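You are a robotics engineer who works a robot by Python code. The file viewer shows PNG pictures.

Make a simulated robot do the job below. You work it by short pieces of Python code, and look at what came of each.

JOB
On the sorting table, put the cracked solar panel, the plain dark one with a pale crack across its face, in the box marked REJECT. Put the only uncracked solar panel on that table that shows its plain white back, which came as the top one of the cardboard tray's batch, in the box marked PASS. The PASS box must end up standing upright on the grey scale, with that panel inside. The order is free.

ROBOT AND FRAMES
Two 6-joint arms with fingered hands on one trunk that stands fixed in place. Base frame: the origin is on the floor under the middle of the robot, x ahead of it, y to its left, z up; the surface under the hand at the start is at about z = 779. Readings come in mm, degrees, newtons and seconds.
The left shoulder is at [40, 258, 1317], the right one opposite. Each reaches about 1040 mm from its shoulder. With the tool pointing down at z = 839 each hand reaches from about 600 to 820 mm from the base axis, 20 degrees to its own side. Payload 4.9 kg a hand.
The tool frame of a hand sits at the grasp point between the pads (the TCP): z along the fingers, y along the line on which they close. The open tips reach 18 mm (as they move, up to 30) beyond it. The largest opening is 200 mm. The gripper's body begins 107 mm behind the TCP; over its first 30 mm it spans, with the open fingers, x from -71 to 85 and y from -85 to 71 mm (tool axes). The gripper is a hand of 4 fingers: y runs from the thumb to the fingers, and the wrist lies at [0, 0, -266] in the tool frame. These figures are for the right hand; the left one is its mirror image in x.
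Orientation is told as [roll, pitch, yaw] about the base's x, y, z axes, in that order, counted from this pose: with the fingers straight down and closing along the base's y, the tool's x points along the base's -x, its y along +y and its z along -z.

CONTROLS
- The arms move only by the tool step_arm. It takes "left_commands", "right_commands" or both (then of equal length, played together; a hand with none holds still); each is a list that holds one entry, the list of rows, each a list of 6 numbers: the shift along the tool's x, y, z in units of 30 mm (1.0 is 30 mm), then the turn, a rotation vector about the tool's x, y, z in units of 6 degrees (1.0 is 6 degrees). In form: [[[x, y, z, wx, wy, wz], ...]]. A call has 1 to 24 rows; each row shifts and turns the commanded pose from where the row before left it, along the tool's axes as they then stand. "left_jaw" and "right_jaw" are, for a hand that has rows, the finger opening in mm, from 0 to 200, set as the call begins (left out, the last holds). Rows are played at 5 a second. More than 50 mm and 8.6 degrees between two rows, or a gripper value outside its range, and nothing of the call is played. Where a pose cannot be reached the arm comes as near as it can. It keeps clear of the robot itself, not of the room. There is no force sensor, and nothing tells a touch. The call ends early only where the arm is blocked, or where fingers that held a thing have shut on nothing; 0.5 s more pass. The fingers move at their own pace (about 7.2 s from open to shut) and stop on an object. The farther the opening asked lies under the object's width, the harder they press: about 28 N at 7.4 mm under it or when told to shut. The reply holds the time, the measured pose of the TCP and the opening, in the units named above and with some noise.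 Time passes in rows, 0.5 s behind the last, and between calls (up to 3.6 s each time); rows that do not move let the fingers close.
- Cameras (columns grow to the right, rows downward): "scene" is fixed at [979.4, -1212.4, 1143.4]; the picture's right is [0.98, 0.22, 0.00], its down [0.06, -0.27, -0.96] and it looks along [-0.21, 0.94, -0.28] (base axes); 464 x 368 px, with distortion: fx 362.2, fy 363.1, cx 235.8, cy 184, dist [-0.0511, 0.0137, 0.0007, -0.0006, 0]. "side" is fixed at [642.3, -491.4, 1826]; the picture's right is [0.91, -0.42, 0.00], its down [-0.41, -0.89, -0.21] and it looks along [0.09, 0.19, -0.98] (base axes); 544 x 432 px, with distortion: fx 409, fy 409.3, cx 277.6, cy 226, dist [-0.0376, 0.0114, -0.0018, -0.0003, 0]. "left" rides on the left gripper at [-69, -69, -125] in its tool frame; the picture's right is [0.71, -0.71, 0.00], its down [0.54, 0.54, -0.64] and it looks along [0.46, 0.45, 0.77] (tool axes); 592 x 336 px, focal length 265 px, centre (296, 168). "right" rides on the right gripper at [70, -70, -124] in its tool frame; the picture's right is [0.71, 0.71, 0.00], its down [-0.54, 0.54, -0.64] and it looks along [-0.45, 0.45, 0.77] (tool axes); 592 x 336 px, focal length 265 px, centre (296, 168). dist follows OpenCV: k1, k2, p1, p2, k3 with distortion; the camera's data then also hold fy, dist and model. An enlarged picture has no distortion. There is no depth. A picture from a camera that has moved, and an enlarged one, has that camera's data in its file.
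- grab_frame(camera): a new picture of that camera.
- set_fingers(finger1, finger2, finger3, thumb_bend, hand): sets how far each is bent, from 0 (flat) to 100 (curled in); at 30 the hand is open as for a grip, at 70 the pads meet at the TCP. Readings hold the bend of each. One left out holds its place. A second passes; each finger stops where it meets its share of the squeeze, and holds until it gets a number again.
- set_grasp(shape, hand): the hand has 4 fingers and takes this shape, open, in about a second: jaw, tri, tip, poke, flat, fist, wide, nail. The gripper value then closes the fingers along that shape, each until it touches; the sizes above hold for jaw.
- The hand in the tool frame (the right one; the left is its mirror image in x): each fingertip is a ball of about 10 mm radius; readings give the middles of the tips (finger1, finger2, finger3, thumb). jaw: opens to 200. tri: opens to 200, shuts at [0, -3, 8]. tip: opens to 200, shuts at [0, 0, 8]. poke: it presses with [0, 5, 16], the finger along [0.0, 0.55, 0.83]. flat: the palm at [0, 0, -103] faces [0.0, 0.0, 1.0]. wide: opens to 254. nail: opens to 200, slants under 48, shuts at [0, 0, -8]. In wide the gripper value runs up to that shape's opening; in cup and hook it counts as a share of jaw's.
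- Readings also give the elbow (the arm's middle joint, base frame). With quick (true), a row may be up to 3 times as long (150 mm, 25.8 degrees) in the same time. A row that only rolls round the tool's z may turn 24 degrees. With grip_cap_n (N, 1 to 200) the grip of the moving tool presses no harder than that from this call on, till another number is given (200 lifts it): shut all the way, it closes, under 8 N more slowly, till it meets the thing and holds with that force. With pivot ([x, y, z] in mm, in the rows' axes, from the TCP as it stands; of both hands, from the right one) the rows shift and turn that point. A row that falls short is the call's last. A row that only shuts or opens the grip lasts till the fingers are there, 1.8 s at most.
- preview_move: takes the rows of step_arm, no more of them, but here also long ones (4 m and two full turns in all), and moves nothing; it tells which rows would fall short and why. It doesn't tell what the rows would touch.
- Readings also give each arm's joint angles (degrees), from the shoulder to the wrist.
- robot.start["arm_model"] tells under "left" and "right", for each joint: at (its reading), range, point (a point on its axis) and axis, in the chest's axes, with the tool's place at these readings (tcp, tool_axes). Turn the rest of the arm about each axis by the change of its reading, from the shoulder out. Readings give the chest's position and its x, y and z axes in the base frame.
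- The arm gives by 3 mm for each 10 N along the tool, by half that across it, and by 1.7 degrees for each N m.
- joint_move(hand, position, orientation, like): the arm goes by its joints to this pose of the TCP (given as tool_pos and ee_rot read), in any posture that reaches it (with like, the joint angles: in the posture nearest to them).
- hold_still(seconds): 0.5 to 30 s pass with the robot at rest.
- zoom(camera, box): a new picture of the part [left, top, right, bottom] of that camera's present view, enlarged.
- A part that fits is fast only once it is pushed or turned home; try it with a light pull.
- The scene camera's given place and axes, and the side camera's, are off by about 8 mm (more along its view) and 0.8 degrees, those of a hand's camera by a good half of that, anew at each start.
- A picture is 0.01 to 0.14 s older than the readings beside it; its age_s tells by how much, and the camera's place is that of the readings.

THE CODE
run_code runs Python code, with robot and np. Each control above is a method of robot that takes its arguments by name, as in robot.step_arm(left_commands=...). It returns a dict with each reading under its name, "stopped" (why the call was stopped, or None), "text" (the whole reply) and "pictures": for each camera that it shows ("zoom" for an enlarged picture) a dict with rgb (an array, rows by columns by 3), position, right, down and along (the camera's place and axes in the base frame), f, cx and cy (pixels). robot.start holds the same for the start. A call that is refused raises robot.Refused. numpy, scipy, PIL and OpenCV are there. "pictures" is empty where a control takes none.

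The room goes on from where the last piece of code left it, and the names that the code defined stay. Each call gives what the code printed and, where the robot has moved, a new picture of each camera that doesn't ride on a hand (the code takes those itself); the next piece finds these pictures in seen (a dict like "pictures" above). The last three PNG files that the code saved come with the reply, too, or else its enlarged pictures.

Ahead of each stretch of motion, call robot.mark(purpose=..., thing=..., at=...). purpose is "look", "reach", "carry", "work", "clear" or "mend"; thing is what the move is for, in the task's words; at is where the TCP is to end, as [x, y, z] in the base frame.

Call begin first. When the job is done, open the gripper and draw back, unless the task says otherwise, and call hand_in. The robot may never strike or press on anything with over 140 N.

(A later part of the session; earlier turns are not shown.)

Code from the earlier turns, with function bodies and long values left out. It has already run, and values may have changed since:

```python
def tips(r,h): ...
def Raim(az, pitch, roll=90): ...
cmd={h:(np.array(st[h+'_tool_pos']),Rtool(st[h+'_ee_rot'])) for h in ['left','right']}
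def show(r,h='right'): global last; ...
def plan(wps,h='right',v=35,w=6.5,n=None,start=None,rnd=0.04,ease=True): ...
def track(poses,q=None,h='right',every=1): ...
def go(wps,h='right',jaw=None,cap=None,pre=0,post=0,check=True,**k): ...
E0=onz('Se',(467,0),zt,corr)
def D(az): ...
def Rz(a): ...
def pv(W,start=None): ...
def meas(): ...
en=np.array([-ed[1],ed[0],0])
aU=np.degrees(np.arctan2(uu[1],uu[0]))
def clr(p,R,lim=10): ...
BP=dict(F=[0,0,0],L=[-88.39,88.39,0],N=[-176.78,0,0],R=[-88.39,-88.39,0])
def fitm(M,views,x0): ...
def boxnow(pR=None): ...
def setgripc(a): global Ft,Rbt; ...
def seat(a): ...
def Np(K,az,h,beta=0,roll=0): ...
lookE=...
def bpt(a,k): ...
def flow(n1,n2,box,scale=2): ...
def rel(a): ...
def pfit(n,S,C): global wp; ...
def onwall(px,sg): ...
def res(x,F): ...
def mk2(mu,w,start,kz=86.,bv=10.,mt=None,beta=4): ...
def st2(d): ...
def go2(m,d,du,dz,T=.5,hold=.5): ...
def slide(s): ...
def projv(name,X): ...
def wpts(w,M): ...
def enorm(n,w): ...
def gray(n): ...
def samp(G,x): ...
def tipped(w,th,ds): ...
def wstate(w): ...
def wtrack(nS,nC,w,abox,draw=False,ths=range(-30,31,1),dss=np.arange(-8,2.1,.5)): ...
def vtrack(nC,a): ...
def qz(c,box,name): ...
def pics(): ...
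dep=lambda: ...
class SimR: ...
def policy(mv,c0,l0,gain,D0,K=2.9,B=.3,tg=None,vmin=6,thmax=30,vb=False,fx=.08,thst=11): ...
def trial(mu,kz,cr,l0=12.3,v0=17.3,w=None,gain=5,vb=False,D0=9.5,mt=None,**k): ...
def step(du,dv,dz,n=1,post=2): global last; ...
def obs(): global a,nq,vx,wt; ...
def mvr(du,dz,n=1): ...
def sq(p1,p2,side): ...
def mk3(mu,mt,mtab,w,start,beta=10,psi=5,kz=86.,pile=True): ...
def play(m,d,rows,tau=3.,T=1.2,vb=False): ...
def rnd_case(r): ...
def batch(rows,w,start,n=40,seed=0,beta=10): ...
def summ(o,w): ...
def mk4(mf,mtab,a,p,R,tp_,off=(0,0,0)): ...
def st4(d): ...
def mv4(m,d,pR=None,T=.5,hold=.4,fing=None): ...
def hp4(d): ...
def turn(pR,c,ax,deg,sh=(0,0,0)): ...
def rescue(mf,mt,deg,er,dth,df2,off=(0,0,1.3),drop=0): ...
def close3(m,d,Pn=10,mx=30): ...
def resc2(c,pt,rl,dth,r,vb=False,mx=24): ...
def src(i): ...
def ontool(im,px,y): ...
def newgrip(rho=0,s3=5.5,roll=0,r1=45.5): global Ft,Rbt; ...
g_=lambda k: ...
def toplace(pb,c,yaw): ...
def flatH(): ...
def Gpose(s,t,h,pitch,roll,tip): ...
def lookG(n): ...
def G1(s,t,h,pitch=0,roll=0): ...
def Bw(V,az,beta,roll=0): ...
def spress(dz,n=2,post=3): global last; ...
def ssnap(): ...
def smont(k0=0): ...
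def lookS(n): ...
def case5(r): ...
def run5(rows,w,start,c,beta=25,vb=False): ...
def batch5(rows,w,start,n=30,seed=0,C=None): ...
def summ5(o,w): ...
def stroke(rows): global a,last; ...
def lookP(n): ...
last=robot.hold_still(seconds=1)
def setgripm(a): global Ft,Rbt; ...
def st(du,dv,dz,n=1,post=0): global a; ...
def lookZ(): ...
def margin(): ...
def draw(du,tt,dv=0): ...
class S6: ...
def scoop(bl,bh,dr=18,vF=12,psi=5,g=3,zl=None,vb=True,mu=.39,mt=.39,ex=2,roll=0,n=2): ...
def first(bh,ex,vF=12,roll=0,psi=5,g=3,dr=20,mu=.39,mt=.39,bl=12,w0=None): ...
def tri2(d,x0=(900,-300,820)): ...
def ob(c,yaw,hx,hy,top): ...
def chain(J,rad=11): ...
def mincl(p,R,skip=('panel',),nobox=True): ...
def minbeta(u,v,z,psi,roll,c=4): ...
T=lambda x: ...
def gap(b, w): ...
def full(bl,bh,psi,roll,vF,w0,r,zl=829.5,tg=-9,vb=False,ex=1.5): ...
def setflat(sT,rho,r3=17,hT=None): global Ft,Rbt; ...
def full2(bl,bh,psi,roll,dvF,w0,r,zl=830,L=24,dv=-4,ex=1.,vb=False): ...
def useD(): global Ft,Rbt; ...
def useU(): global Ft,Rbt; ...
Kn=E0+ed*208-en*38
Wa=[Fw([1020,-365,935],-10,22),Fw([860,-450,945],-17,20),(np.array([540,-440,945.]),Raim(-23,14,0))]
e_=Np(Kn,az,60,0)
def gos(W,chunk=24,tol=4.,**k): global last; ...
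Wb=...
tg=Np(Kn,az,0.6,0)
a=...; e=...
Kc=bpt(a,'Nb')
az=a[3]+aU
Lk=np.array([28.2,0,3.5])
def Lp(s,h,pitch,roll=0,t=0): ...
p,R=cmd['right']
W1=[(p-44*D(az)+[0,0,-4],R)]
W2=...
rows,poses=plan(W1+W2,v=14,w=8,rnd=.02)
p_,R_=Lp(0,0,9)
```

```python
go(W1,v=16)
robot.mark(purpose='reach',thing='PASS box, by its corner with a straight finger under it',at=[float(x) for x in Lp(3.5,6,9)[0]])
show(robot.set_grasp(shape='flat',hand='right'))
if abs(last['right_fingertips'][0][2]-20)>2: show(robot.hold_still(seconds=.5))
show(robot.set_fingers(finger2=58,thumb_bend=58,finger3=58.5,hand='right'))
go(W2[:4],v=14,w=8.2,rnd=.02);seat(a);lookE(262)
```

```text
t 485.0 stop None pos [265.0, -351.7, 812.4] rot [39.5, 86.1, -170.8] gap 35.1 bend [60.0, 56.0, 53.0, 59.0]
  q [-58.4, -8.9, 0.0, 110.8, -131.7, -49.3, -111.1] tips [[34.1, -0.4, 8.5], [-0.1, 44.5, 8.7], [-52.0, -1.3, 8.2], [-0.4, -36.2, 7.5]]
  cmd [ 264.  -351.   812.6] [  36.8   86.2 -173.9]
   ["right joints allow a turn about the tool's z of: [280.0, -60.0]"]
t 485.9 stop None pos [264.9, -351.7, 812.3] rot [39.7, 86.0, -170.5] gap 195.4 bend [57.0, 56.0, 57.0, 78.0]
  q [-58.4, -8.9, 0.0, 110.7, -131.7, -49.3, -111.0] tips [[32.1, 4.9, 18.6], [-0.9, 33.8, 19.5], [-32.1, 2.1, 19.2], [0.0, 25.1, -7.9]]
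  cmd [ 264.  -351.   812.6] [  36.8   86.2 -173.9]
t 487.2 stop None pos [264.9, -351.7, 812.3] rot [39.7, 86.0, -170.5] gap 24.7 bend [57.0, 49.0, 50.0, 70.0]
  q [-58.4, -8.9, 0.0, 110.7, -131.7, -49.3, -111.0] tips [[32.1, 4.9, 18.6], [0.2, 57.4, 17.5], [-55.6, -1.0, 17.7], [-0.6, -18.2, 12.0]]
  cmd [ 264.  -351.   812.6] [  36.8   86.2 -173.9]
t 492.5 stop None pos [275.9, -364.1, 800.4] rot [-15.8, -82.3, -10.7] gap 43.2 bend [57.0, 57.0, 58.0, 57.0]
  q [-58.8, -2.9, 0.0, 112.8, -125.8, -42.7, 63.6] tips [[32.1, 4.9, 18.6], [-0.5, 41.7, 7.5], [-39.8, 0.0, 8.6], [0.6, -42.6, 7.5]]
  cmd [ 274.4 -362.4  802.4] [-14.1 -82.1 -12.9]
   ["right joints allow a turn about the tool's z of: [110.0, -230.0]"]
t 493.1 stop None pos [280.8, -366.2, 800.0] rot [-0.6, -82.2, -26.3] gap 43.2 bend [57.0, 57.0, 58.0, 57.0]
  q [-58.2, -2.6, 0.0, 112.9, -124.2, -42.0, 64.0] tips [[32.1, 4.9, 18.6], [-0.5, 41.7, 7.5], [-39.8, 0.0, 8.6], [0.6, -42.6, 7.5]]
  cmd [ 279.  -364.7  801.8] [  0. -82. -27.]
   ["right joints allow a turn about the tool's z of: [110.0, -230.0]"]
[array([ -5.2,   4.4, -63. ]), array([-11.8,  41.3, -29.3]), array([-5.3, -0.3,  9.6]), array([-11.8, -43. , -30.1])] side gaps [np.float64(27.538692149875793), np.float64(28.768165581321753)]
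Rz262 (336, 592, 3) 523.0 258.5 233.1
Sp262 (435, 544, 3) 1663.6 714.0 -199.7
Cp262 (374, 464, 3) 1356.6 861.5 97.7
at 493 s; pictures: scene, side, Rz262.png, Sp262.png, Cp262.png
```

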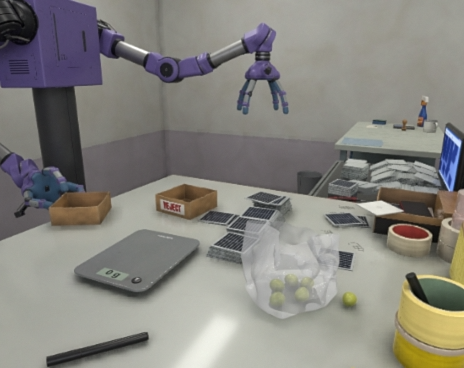

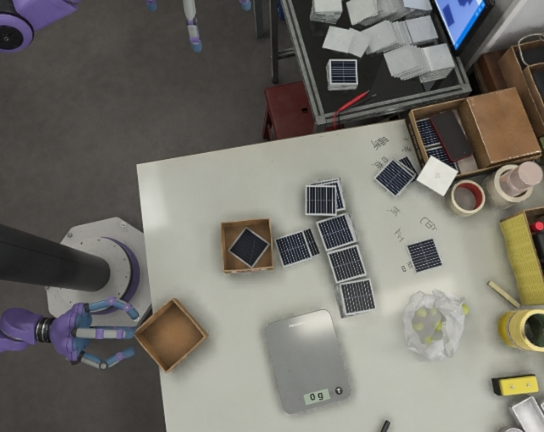

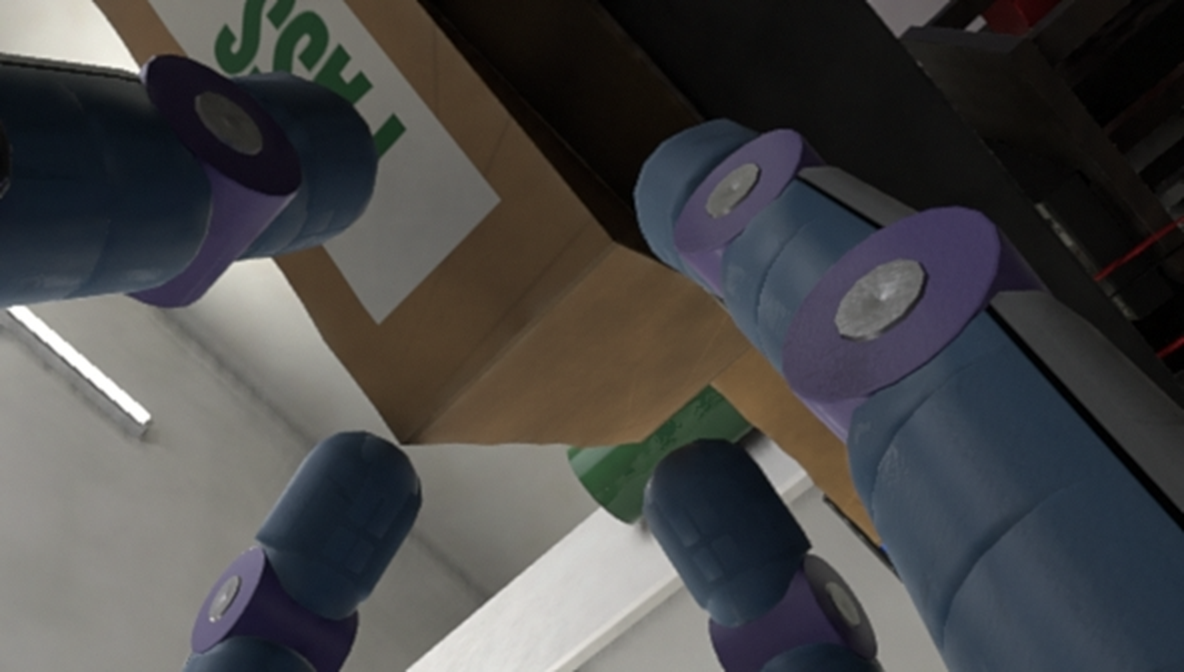

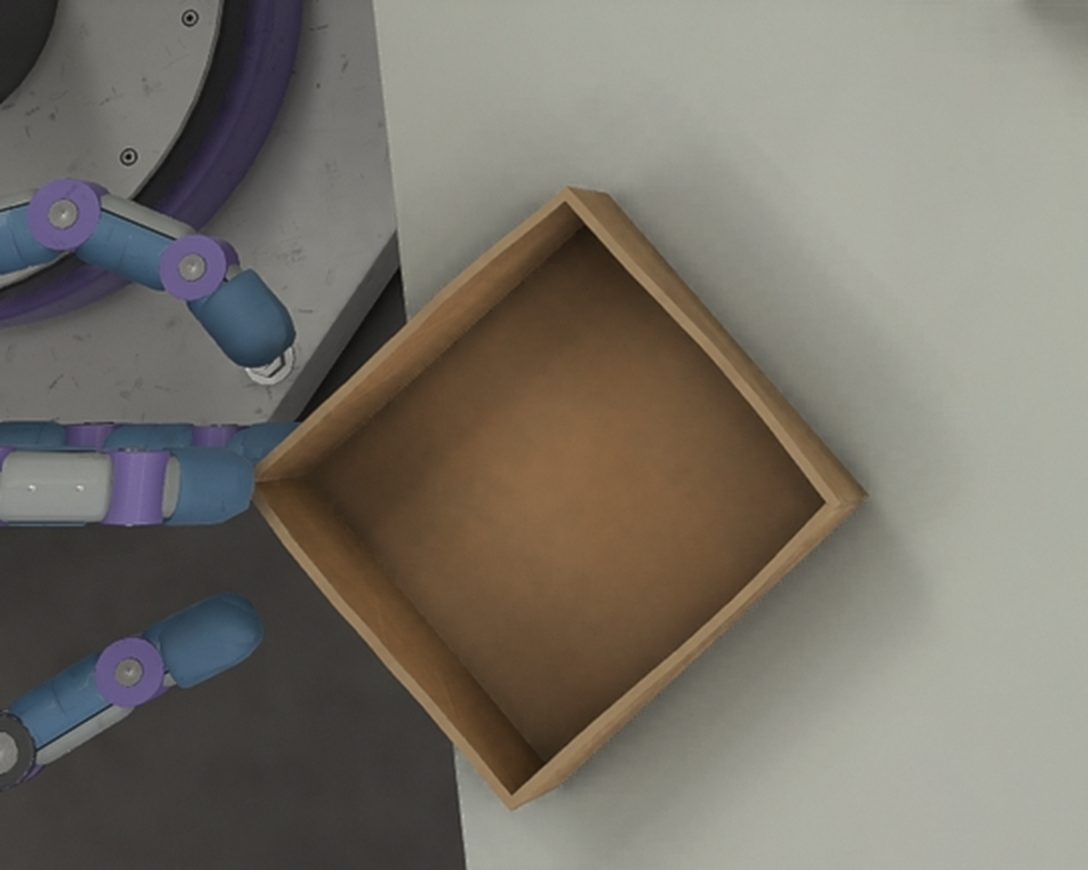

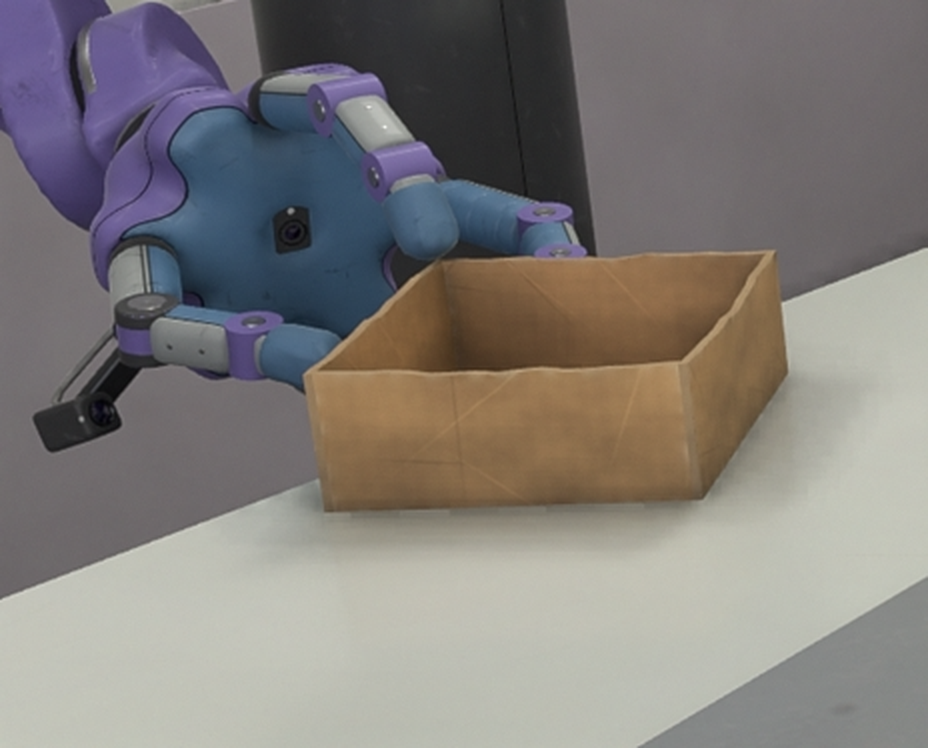

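```python
show(robot.set_fingers(finger3=55.8,hand='right'))
tc=np.array([0,0,8.]);pm,Rm=meas();p,R=cmd['right'];off=(pm+Rm@tc)-(p+R@tc);print('off',off@Rz(az),(pm+Rm@tc-Kc)@Rz(az))
q0=Gpose(-8,0,18.5,8.5,0,tc);q=Gpose(13,0,18,9,0,tc);go([(q0[0]-off,q0[1]),(q[0]-off,q[1])],v=8,w=2);seat(a);rel(a)
lookE(263)
```

```text
t 494.0 stop None pos [280.8, -366.2, 799.9] rot [-0.6, -82.2, -26.3] gap 43.4 bend [57.0, 57.0, 55.0, 57.0]
  q [-58.2, -2.6, 0.0, 112.9, -124.1, -42.0, 63.9] tips [[32.1, 4.9, 18.6], [-0.5, 41.7, 7.5], [-47.9, 0.0, 8.4], [0.6, -42.6, 7.5]]
  cmd [ 279.  -364.7  801.8] [  0. -82. -27.]
off [ 2.3 -0.5 -1.9] [-11.3  -0.5  20.4]
t 495.5 stop None pos [302.7, -375.7, 798.4] rot [-2.1, -81.1, -24.9] gap 43.4 bend [57.0, 57.0, 55.0, 57.0]
  q [-55.8, -0.1, 0.0, 113.5, -117.2, -39.7, 57.0] tips [[32.1, 4.9, 18.6], [-0.5, 41.7, 7.5], [-47.9, 0.0, 8.4], [0.6, -42.6, 7.5]]
  cmd [ 300.9 -375.4  799.5] [ -0. -81. -27.]
   ["right joints allow a turn about the tool's z of: [110.0, -230.0]"]
[array([ 18. ,   5.7, -64.9]), array([ 12. ,  42.7, -31.3]), array([20.3,  1.4, 15.7]), array([ 12. , -41.6, -31.7])] side gaps [np.float64(11.700575558348671), np.float64(10.948351206842926)]
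N,Nb in tool [array([-29.2,  -1.3,  -9.2]), array([20.2, -0.9, -1.4])] yaw,-rho,roll [-0.1 -9.   0.5]
Rz263 (336, 592, 3) 523.0 258.5 233.1
Sp263 (435, 544, 3) 1663.6 714.0 -199.7
Cp263 (374, 464, 3) 1356.6 861.5 97.7
at 496 s; pictures: scene, side, Rz263.png, Sp263.png, Cp263.png
```

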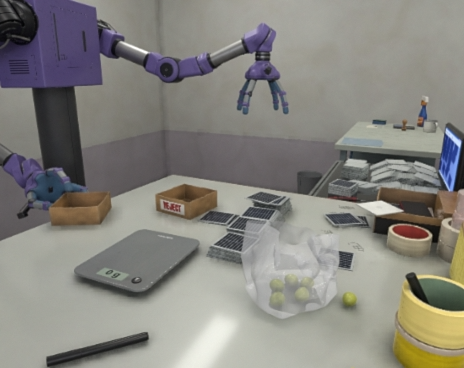

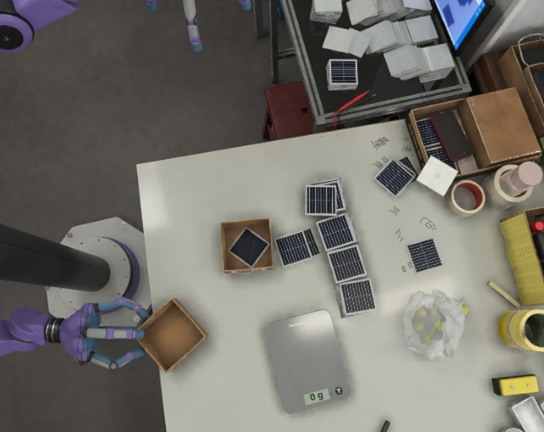

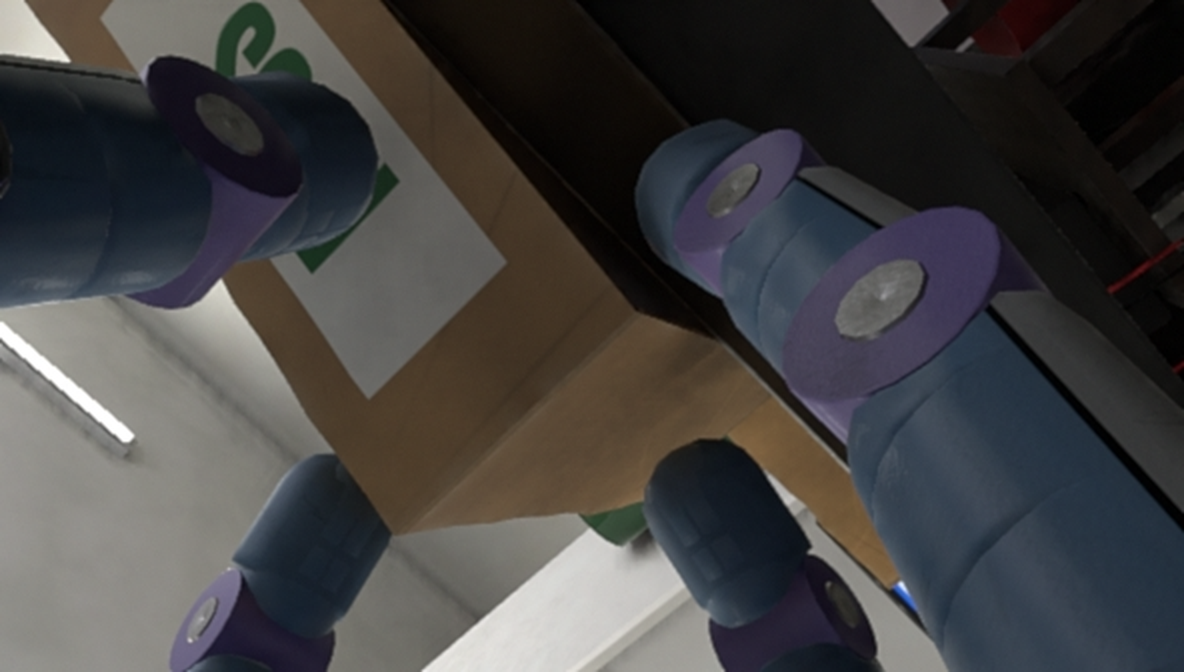

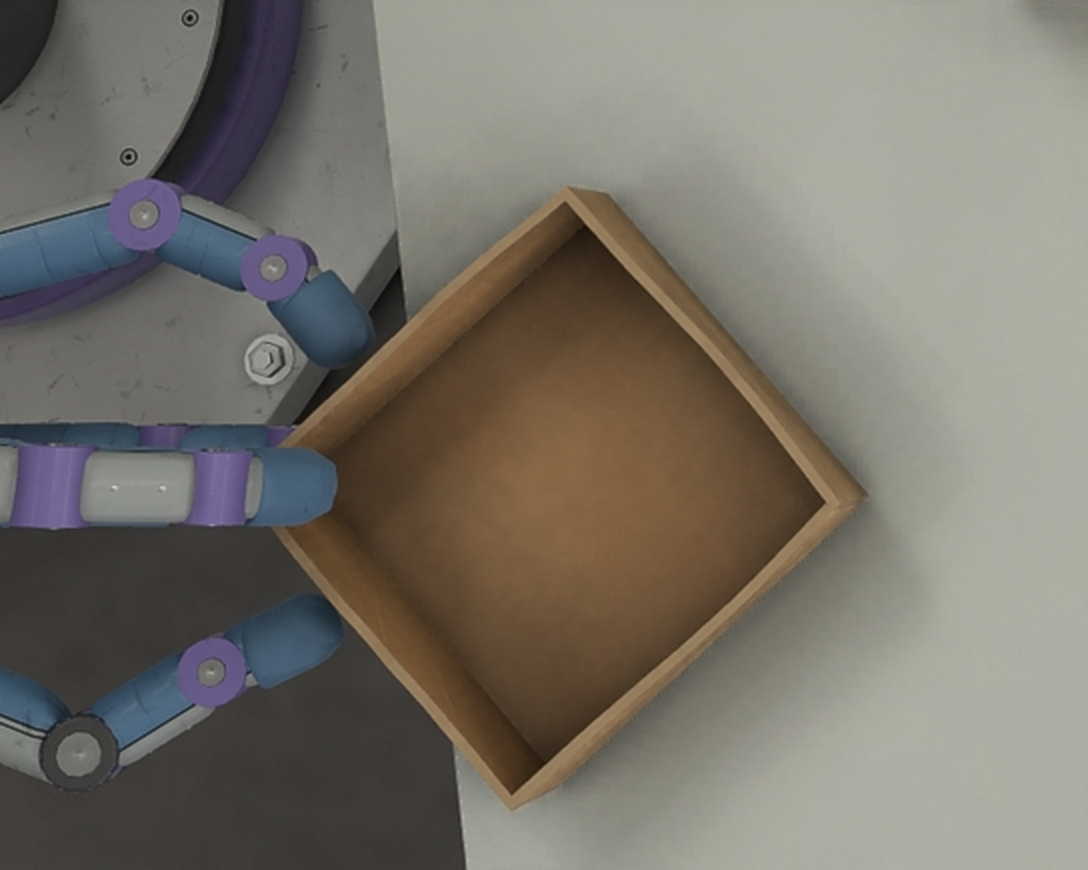

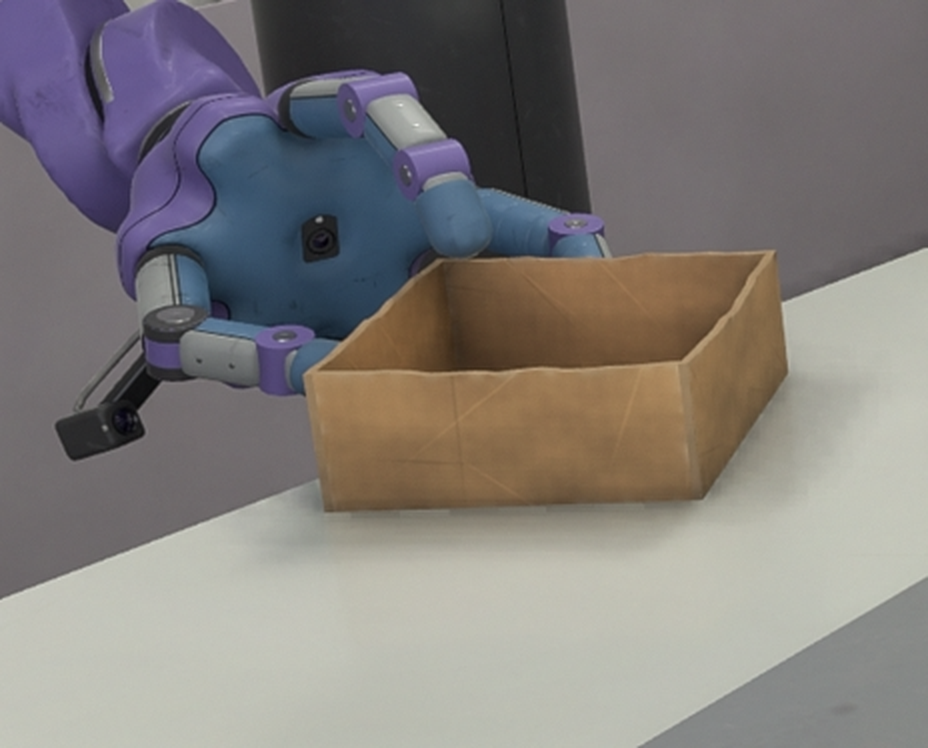

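```python
p,R=cmd['right'];go([(p+[0,0,13.5]-1.2*D(az+90)+0.7*D(az),R)],n=3)
show(robot.set_fingers(finger3=67.5,finger2=62.8,thumb_bend=63.2,hand='right'))
for i in range(5):
    r0=last['right_fingertips'][2][0];r=robot.hold_still(seconds=.6);last=r;print(r['time'],r['right_bend'],r['right_fingertips'])
    if abs(last['right_fingertips'][2][0]-r0)<.8 or last['right_fingertips'][2][0]>-17.5: break
seat(a);lookE(264)
```

```text
t 496.4 stop None pos [303.3, -377.9, 812.0] rot [-1.5, -81.0, -25.4] gap 43.4 bend [57.0, 57.0, 55.0, 57.0]
  q [-57.0, 0.3, 0.0, 116.0, -115.1, -38.9, 54.7] tips [[32.1, 4.9, 18.6], [-0.5, 41.7, 7.5], [-47.9, 0.0, 8.4], [0.6, -42.6, 7.5]]
  cmd [ 301.  -376.7  813. ] [ -0. -81. -27.]
   ["right joints allow a turn about the tool's z of: [110.0, -220.0]"]
t 497.7 stop None pos [303.1, -377.9, 811.7] rot [-1.7, -81.1, -25.1] gap 32.8 bend [57.0, 62.0, 63.0, 63.0]
  q [-57.0, 0.3, 0.0, 115.9, -115.2, -39.0, 54.8] tips [[33.2, 5.1, 19.3], [0.4, 29.5, 7.9], [-24.0, 0.0, 11.2], [-0.2, -27.6, 8.7]]
  cmd [ 301.  -376.7  813. ] [ -0. -81. -27.]
498.3 [56.0, 62.0, 69.0, 63.0] [[36.7, 5.1, 19.5], [1.0, 30.3, 8.1], [-13.9, -0.1, 7.4], [-0.2, -27.6, 8.7]]
[array([ 19.4,   4.1, -56.2]), array([ 13.8,  29.6, -19.3]), array([15.5, -0.7, -4.3]), array([ 14.6, -28.3, -17.8])] side gaps [np.float64(1.1672556909686573), np.float64(-0.30799050215700774)]
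Rz264 (336, 592, 3) 523.0 258.5 233.1
Sp264 (435, 544, 3) 1663.6 714.0 -199.7
Cp264 (374, 464, 3) 1356.6 861.5 97.7
at 498 s; pictures: scene, side, Rz264.png, Sp264.png, Cp264.png
```

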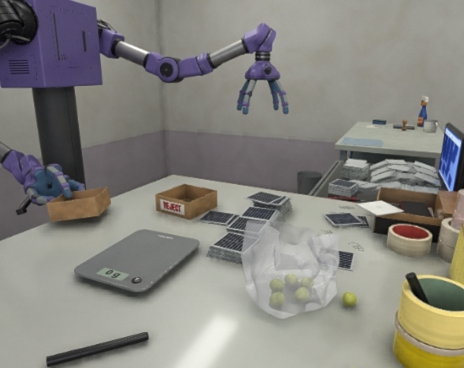

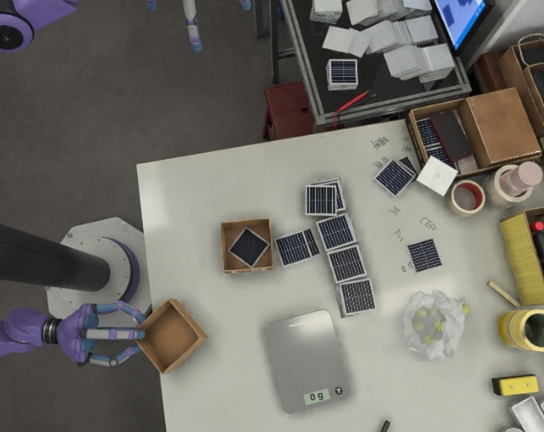

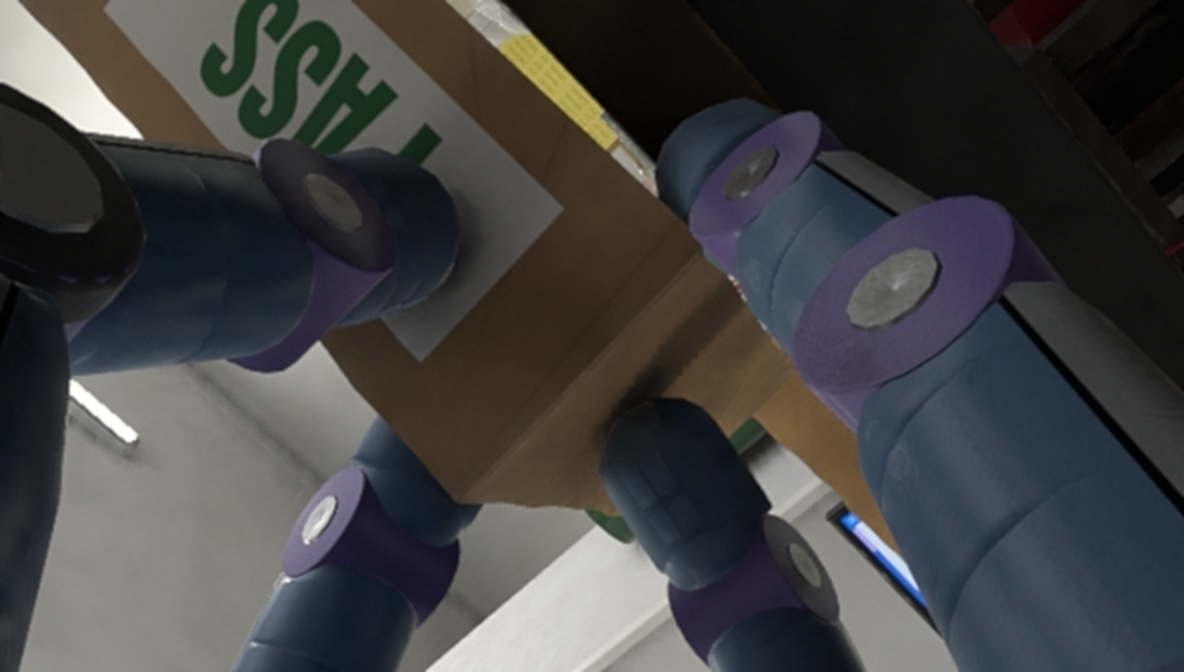

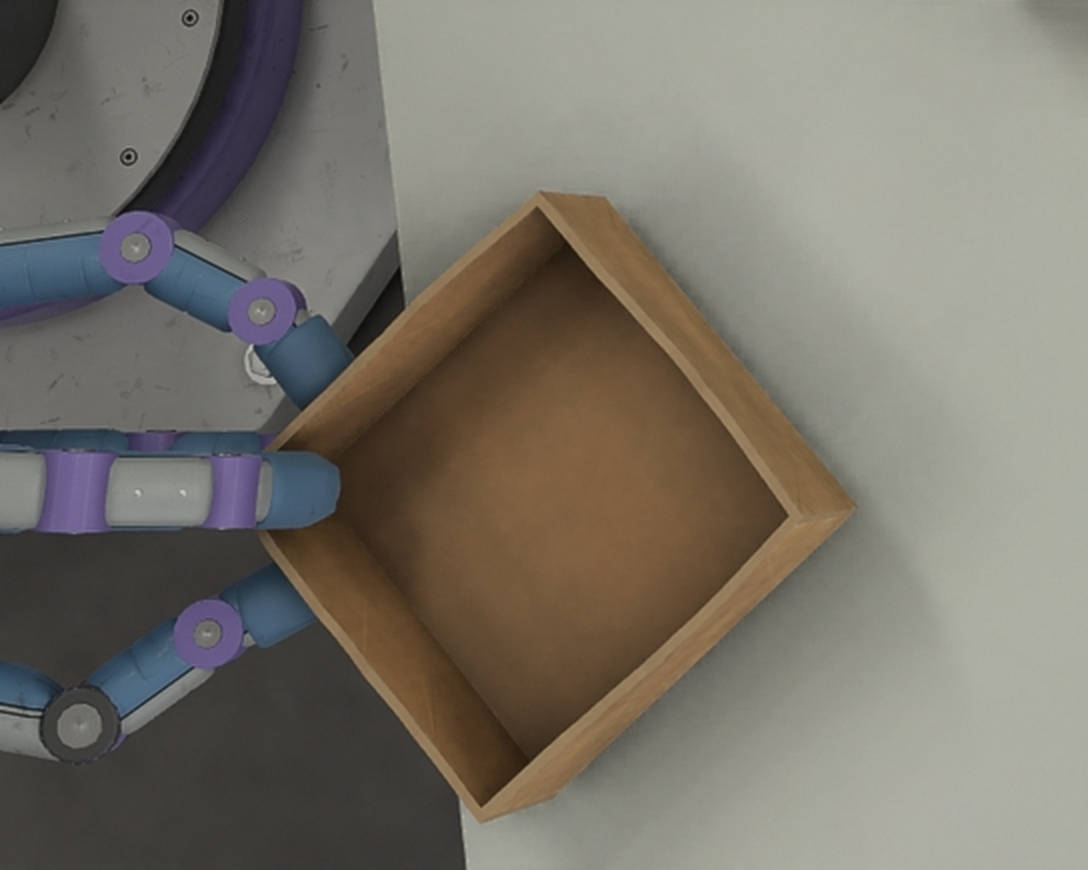

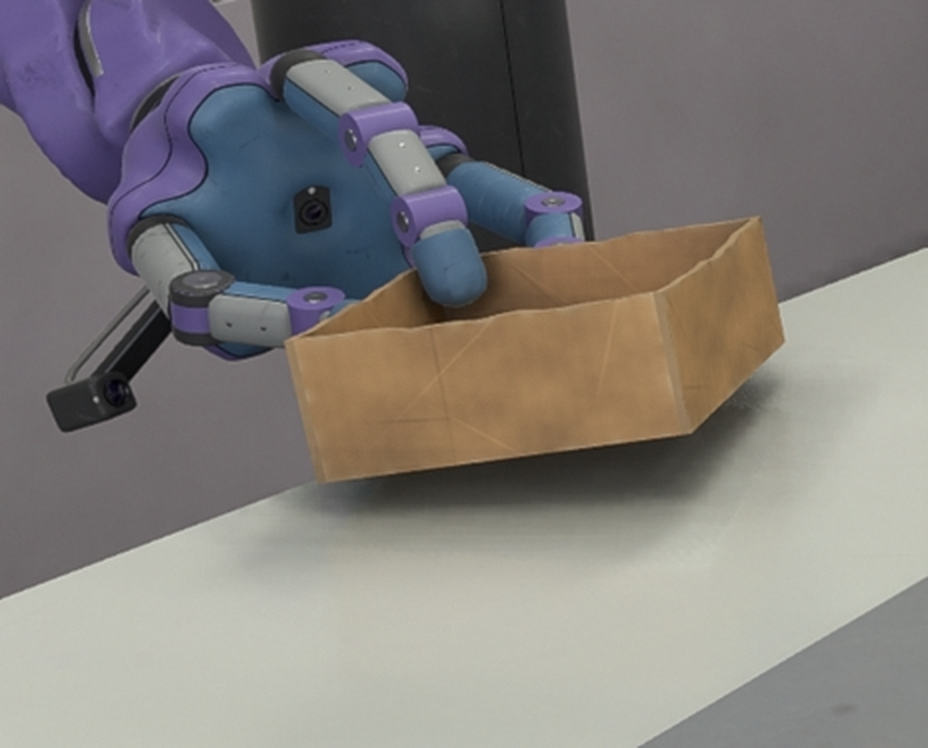

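```python
r=robot.hold_still(seconds=.5);show(r);lookE(265)
print(flow('Sp264','Sp265',(700,420,900,600)),flow('Cp264','Cp265',(600,200,800,450)))
a,e=fitm(BP,{'Sp264':dict(F=(804,520),L=(541,190),R=(481,824),Fb=(858,508),Lb=(607,197),Rb=(553,797)),'Cp264':dict(F=(658,290),L=(760,216),R=(286,340),Fb=(692,433),Rb=(321,483),Lb=(786,341))},a);print(a,e);seat(a);rel(a)
print({k:bpt(a,k) for k in ('Nb','Fb','Lb','Rb')})
```

```text
t 498.8 stop None pos [303.1, -377.9, 811.7] rot [-1.7, -81.0, -25.3] gap 35.0 bend [56.0, 62.0, 69.0, 63.0]
  q [-57.0, 0.3, 0.0, 115.9, -115.1, -38.9, 54.8] tips [[36.7, 5.1, 19.5], [-0.8, 30.3, 9.3], [-14.4, -0.1, 6.1], [-0.2, -27.6, 8.7]]
  cmd [ 301.  -376.7  813. ] [ -0. -81. -27.]
Rz265 (336, 592, 3) 523.0 258.5 233.1
Sp265 (435, 544, 3) 1663.6 714.0 -199.7
Cp265 (374, 464, 3) 1356.6 861.5 97.7
(array([-7.4,  8.2]), 0.988) (array([ -3.7, -11.5]), 0.902)
[-654.8 -244.1  853.8  -16.    -8.6    1. ] 2.8
[array([ 15. ,   4.7, -58.1]), array([ 16.2,  30.7, -19.8]), array([17.6,  0.6, -5.2]), array([ 16.2, -27.2, -19. ])] side gaps [np.float64(0.24567841841631477), np.float64(-2.2143158282053337)]
N,Nb in tool [array([-14.1,  -0.6, -12.3]), array([33.6,  0.4,  2.8])] yaw,-rho,roll [ -0.7 -17.5   1.4]
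{'Nb': array([ 301. , -376.6,  778.1]), 'Fb': array([ 455.9, -457.6,  804.4]), 'Lb': array([ 419.2, -338.7,  792.7]), 'Rb': array([ 337.7, -495.5,  789.7])}
at 499 s; pictures: scene, side, Rz265.png, Sp265.png, Cp265.png
```

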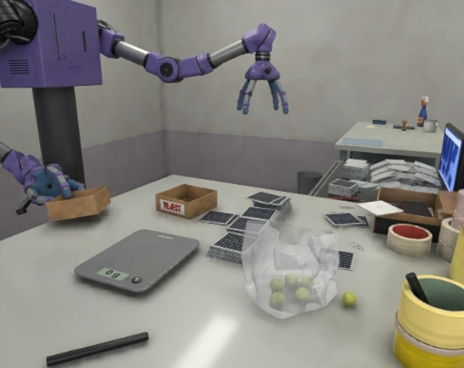

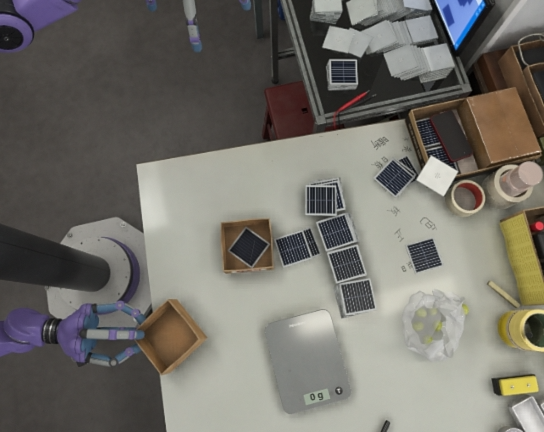

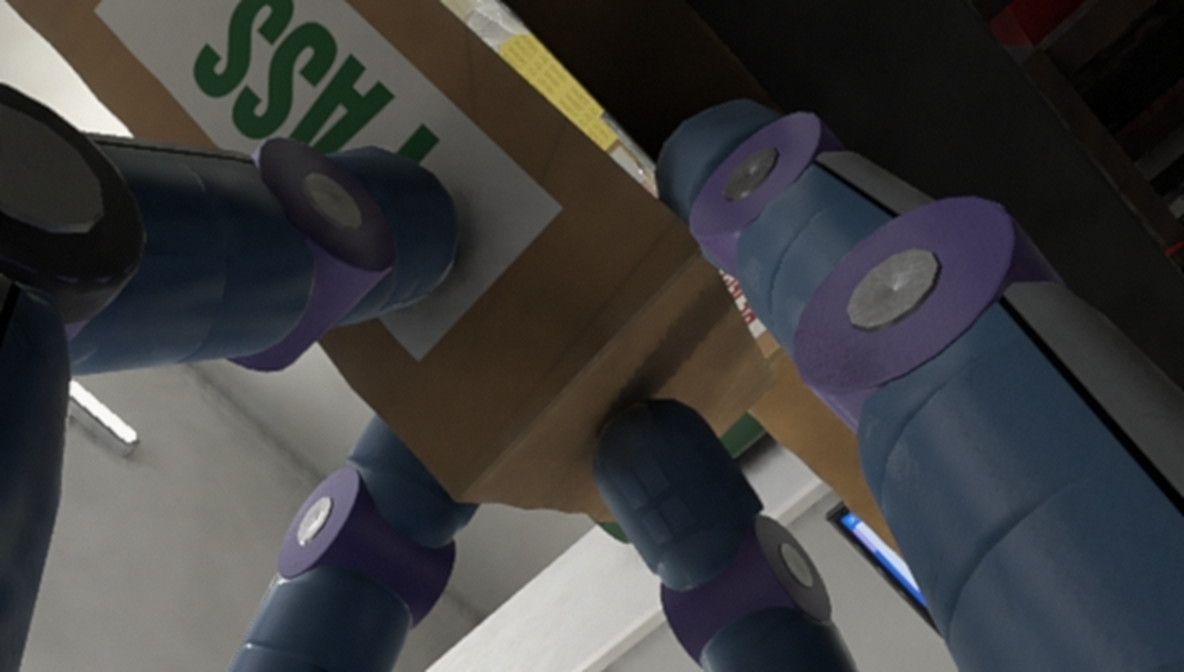

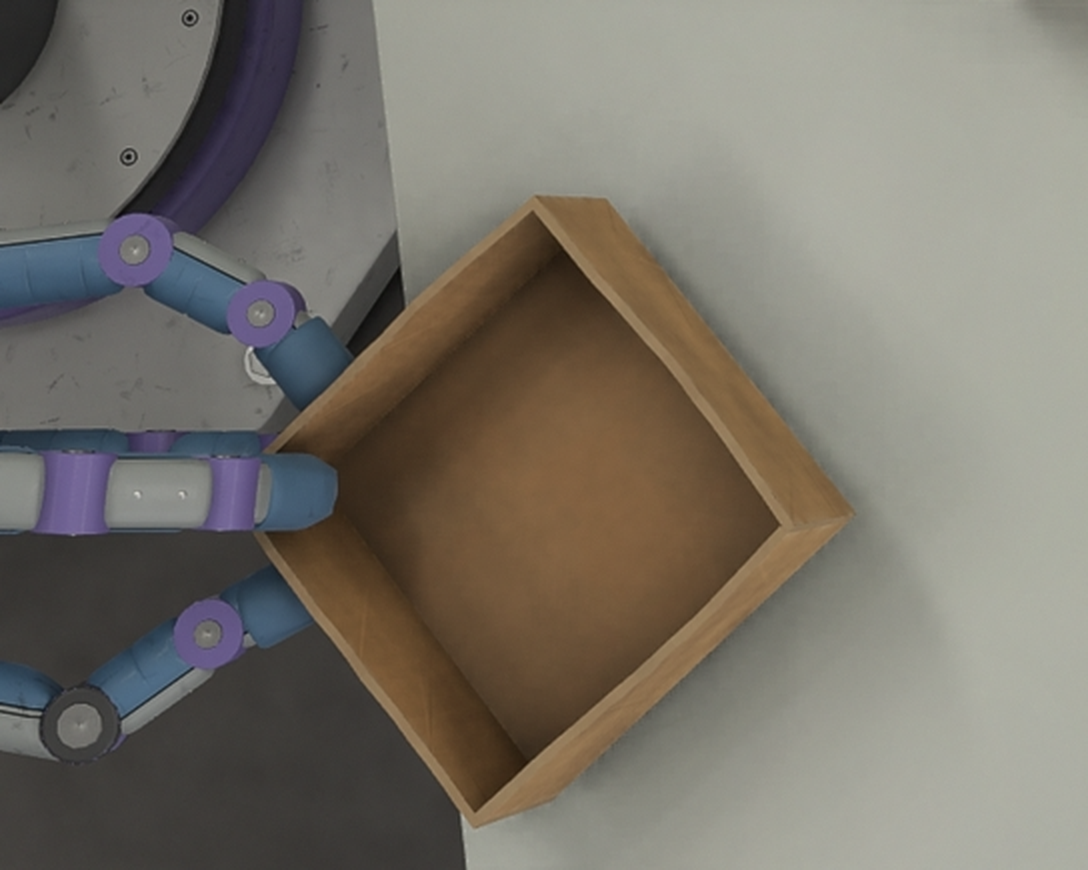

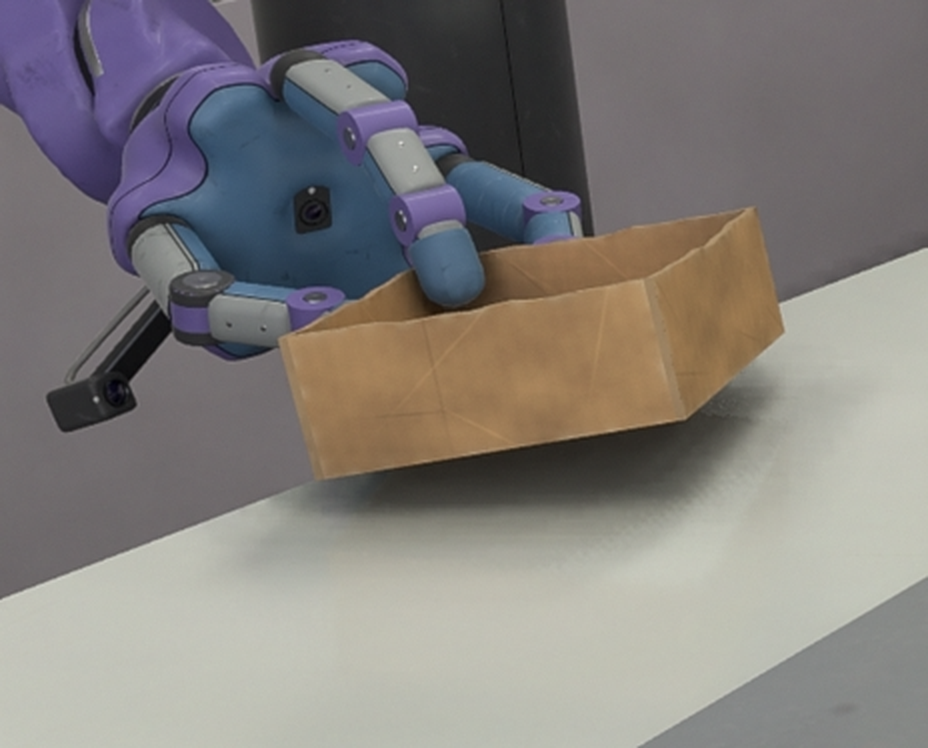

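```python
robot.mark(purpose='mend',thing='PASS box, seat its corner between all four fingers',at=[float(x) for x in cmd['right'][0]])
show(robot.set_fingers(finger3=62.5,finger2=61,thumb_bend=61,hand='right'));show(robot.hold_still(seconds=.5));lookE(266)
```

```text
t 499.7 stop None pos [303.1, -377.9, 811.8] rot [-1.9, -81.0, -25.2] gap 39.7 bend [55.0, 62.0, 63.0, 61.0]
  q [-57.0, 0.3, 0.0, 115.9, -115.2, -39.0, 54.8] tips [[36.7, 5.1, 19.5], [-0.8, 30.4, 10.0], [-29.6, -0.8, 5.1], [0.6, -33.6, 8.9]]
  cmd [ 301.  -376.7  813. ] [ -0. -81. -27.]
t 500.3 stop None pos [303.1, -377.9, 811.8] rot [-1.7, -81.1, -25.2] gap 39.1 bend [55.0, 62.0, 62.0, 61.0]
  q [-57.0, 0.3, 0.0, 115.9, -115.2, -39.0, 54.8] tips [[36.7, 5.1, 19.5], [-0.6, 29.8, 8.9], [-31.3, -0.6, 4.9], [0.1, -33.4, 7.9]]
  cmd [ 301.  -376.7  813. ] [ -0. -81. -27.]
Rz266 (336, 592, 3) 523.0 258.5 233.1
Sp266 (435, 544, 3) 1663.6 714.0 -199.7
Cp266 (374, 464, 3) 1356.6 861.5 97.7
at 500 s; pictures: scene, side, Rz266.png, Sp266.png, Cp266.png
```

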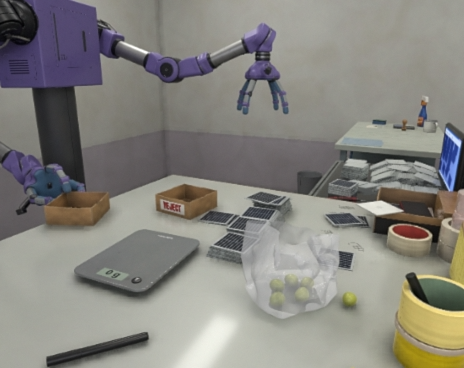

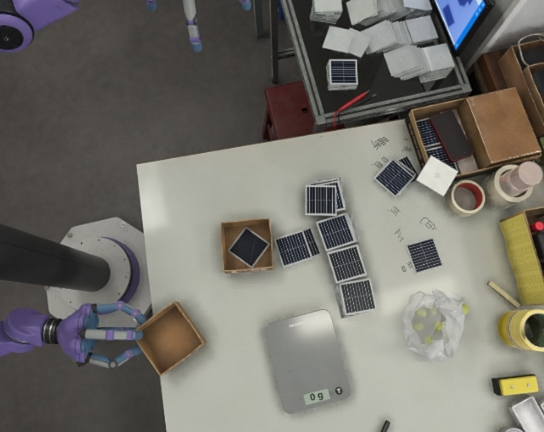

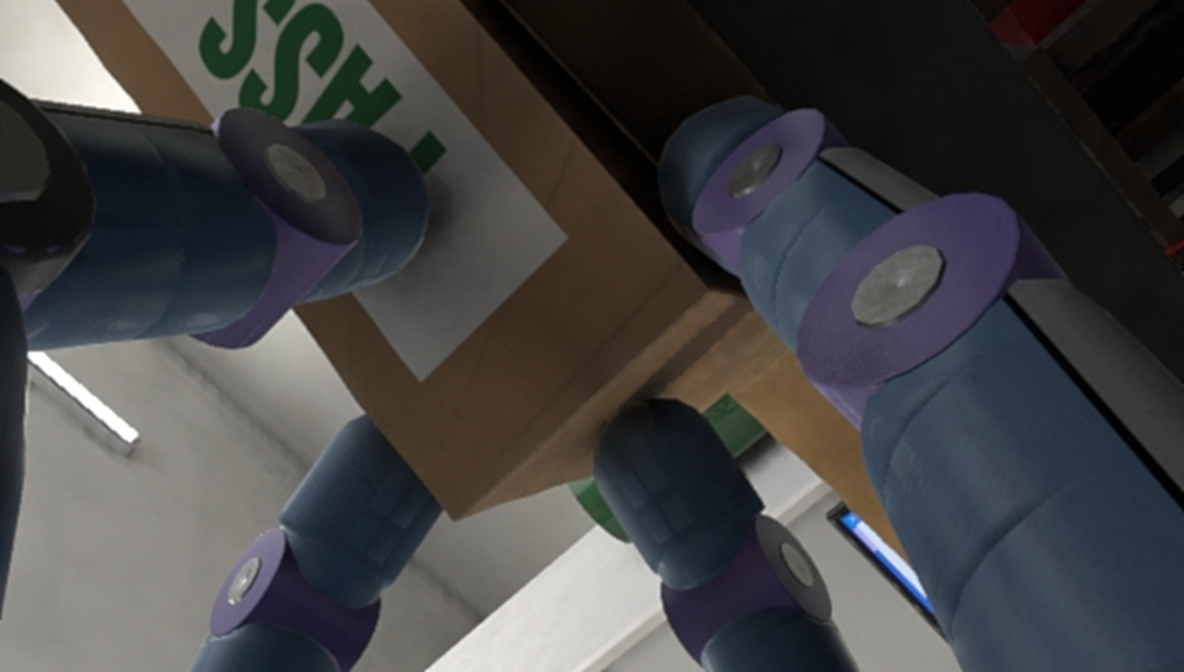

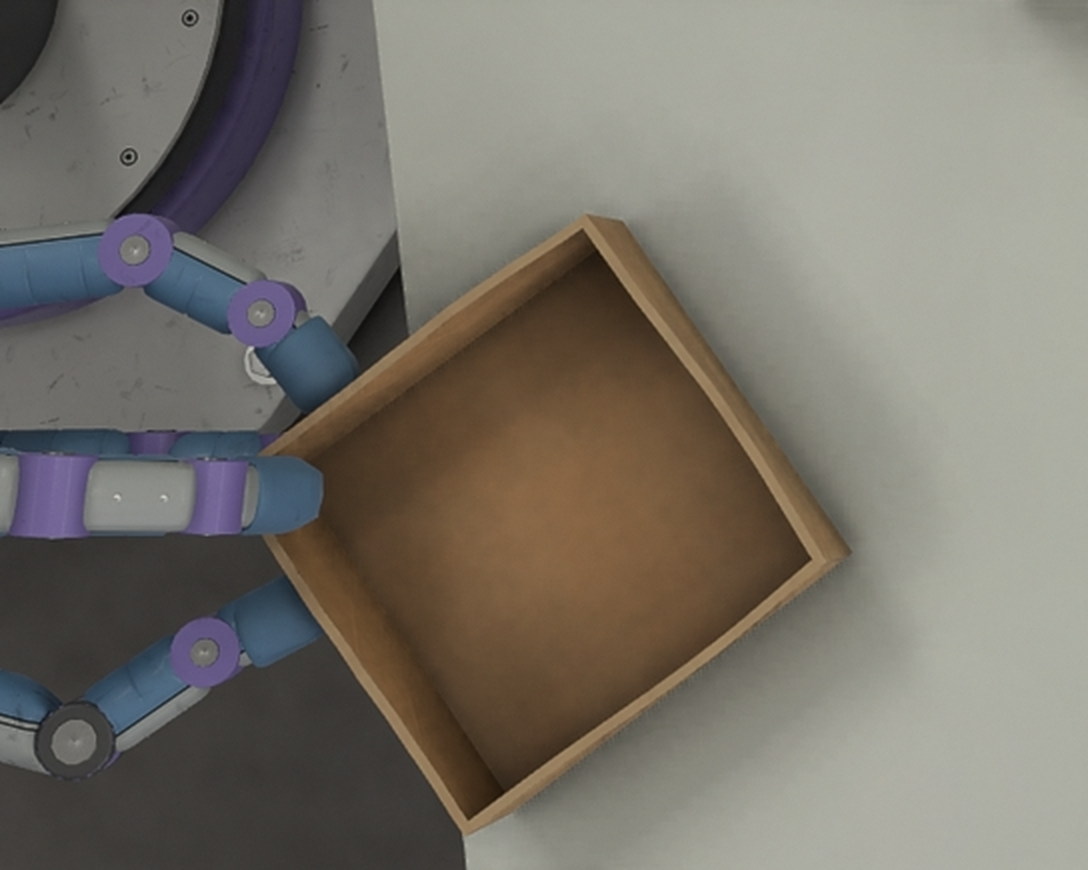

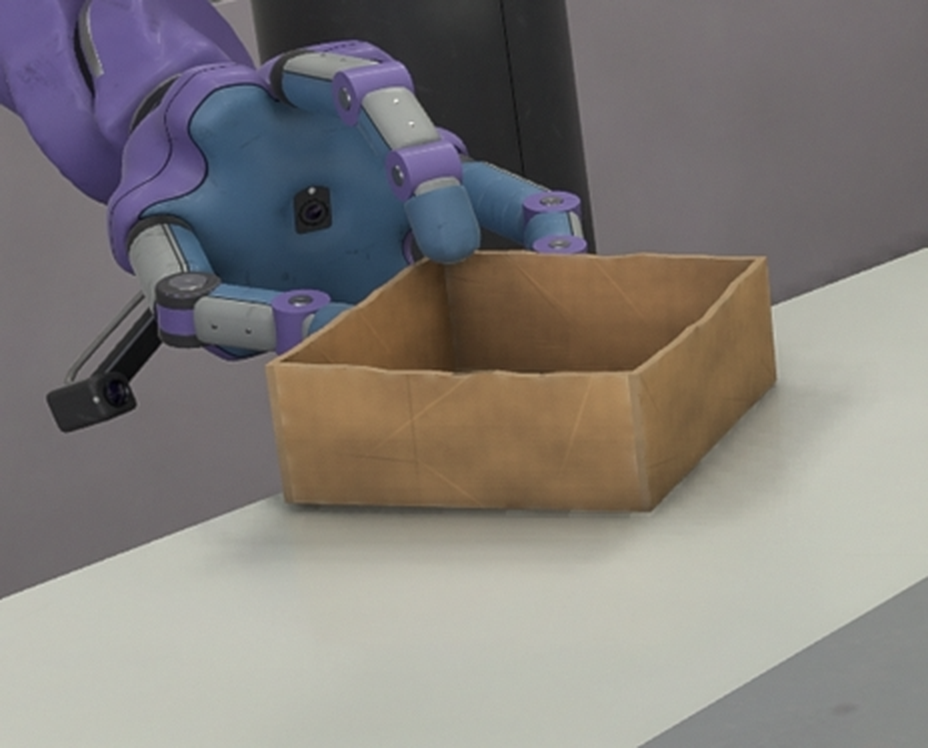

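```python
a,e=fitm(BP,{'Sp266':dict(F=(827,563),L=(586,213),R=(465,835),Fb=(852,551),Lb=(622,220)),'Cp266':dict(F=(633,374),L=(766,257),R=(266,363),Fb=(650,511),Rb=(287,502),Lb=(778,380))},a);print(a,e);seat(a);rel(a)
print({k:bpt(a,k) for k in ('Nb','Fb','Lb','Rb')},(E0-bpt(a,'Nb'))@en)
```

```text
[-655.9 -257.8  828.2  -21.4    1.1   -0.5] 2.8
[array([ 22.7,   5. , -58.8]), array([ 14.6,  28.9, -20.3]), array([18.1, -1.3, 10.6]), array([ 20.3, -34. , -21. ])] side gaps [np.float64(0.11292007115427083), np.float64(-0.32282851710185057)]
N,Nb in tool [array([-18.4,   2.6, -11.3]), array([31.1,  2.6, -4.6])] yaw,-rho,roll [-6.2 -7.7  0.8]
{'Nb': array([ 295.9, -371.5,  781.8]), 'Fb': array([ 444. , -467.9,  778.2]), 'Lb': array([ 418.1, -345.6,  779.3]), 'Rb': array([ 321.7, -493.8,  780.7])} 41.651216246152394
at 500 s; pictures: none, as the robot has not moved
```

```python
Kc=bpt(a,'Nb');az=a[3]+aU;Kc[2]=778.4
pm,Rm=meas();p,R=cmd['right'];off=(pm+Rm@tc)-(p+R@tc);print('off',off@Rz(az),(pm+Rm@tc-Kc)@Rz(az))
q1=Gpose(13,-.3,27,11,0,tc);q2=Gpose(13.2,-.3,35,11,0,tc)
go([(p+[0,0,-6],R),(q1[0]-off,q1[1]),(q2[0]-off,q2[1])],v=4,w=2.5,rnd=.02);lookE(267)
print((meas()[0]+meas()[1]@tc-Kc)@Rz(az))
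```

```text
off [ 2.4  0.2 -1.2] [17.4 -0.6 32.2]
t 502.2 stop None pos [299.7, -376.2, 814.3] rot [-0.1, -79.0, -32.8] gap 38.5 bend [55.0, 61.0, 62.0, 61.0]
  q [-56.7, -6.2, 0.0, 118.0, -111.0, -37.9, 47.0] tips [[36.7, 5.1, 19.5], [-0.1, 31.9, 8.9], [-29.9, -1.9, 8.0], [-0.2, -32.4, 8.2]]
  cmd [ 298.1 -373.5  816.1] [  0.  -79.  -33.1]
   ["right joints allow a turn about the tool's z of: [120.0, -220.0]"]
Rz267 (336, 592, 3) 523.0 258.5 233.1
Sp267 (435, 544, 3) 1663.6 714.0 -199.7
Cp267 (374, 464, 3) 1356.6 861.5 97.7
[13.6 -1.8 34.4]
at 502 s; pictures: scene, side, Rz267.png, Sp267.png, Cp267.png
```

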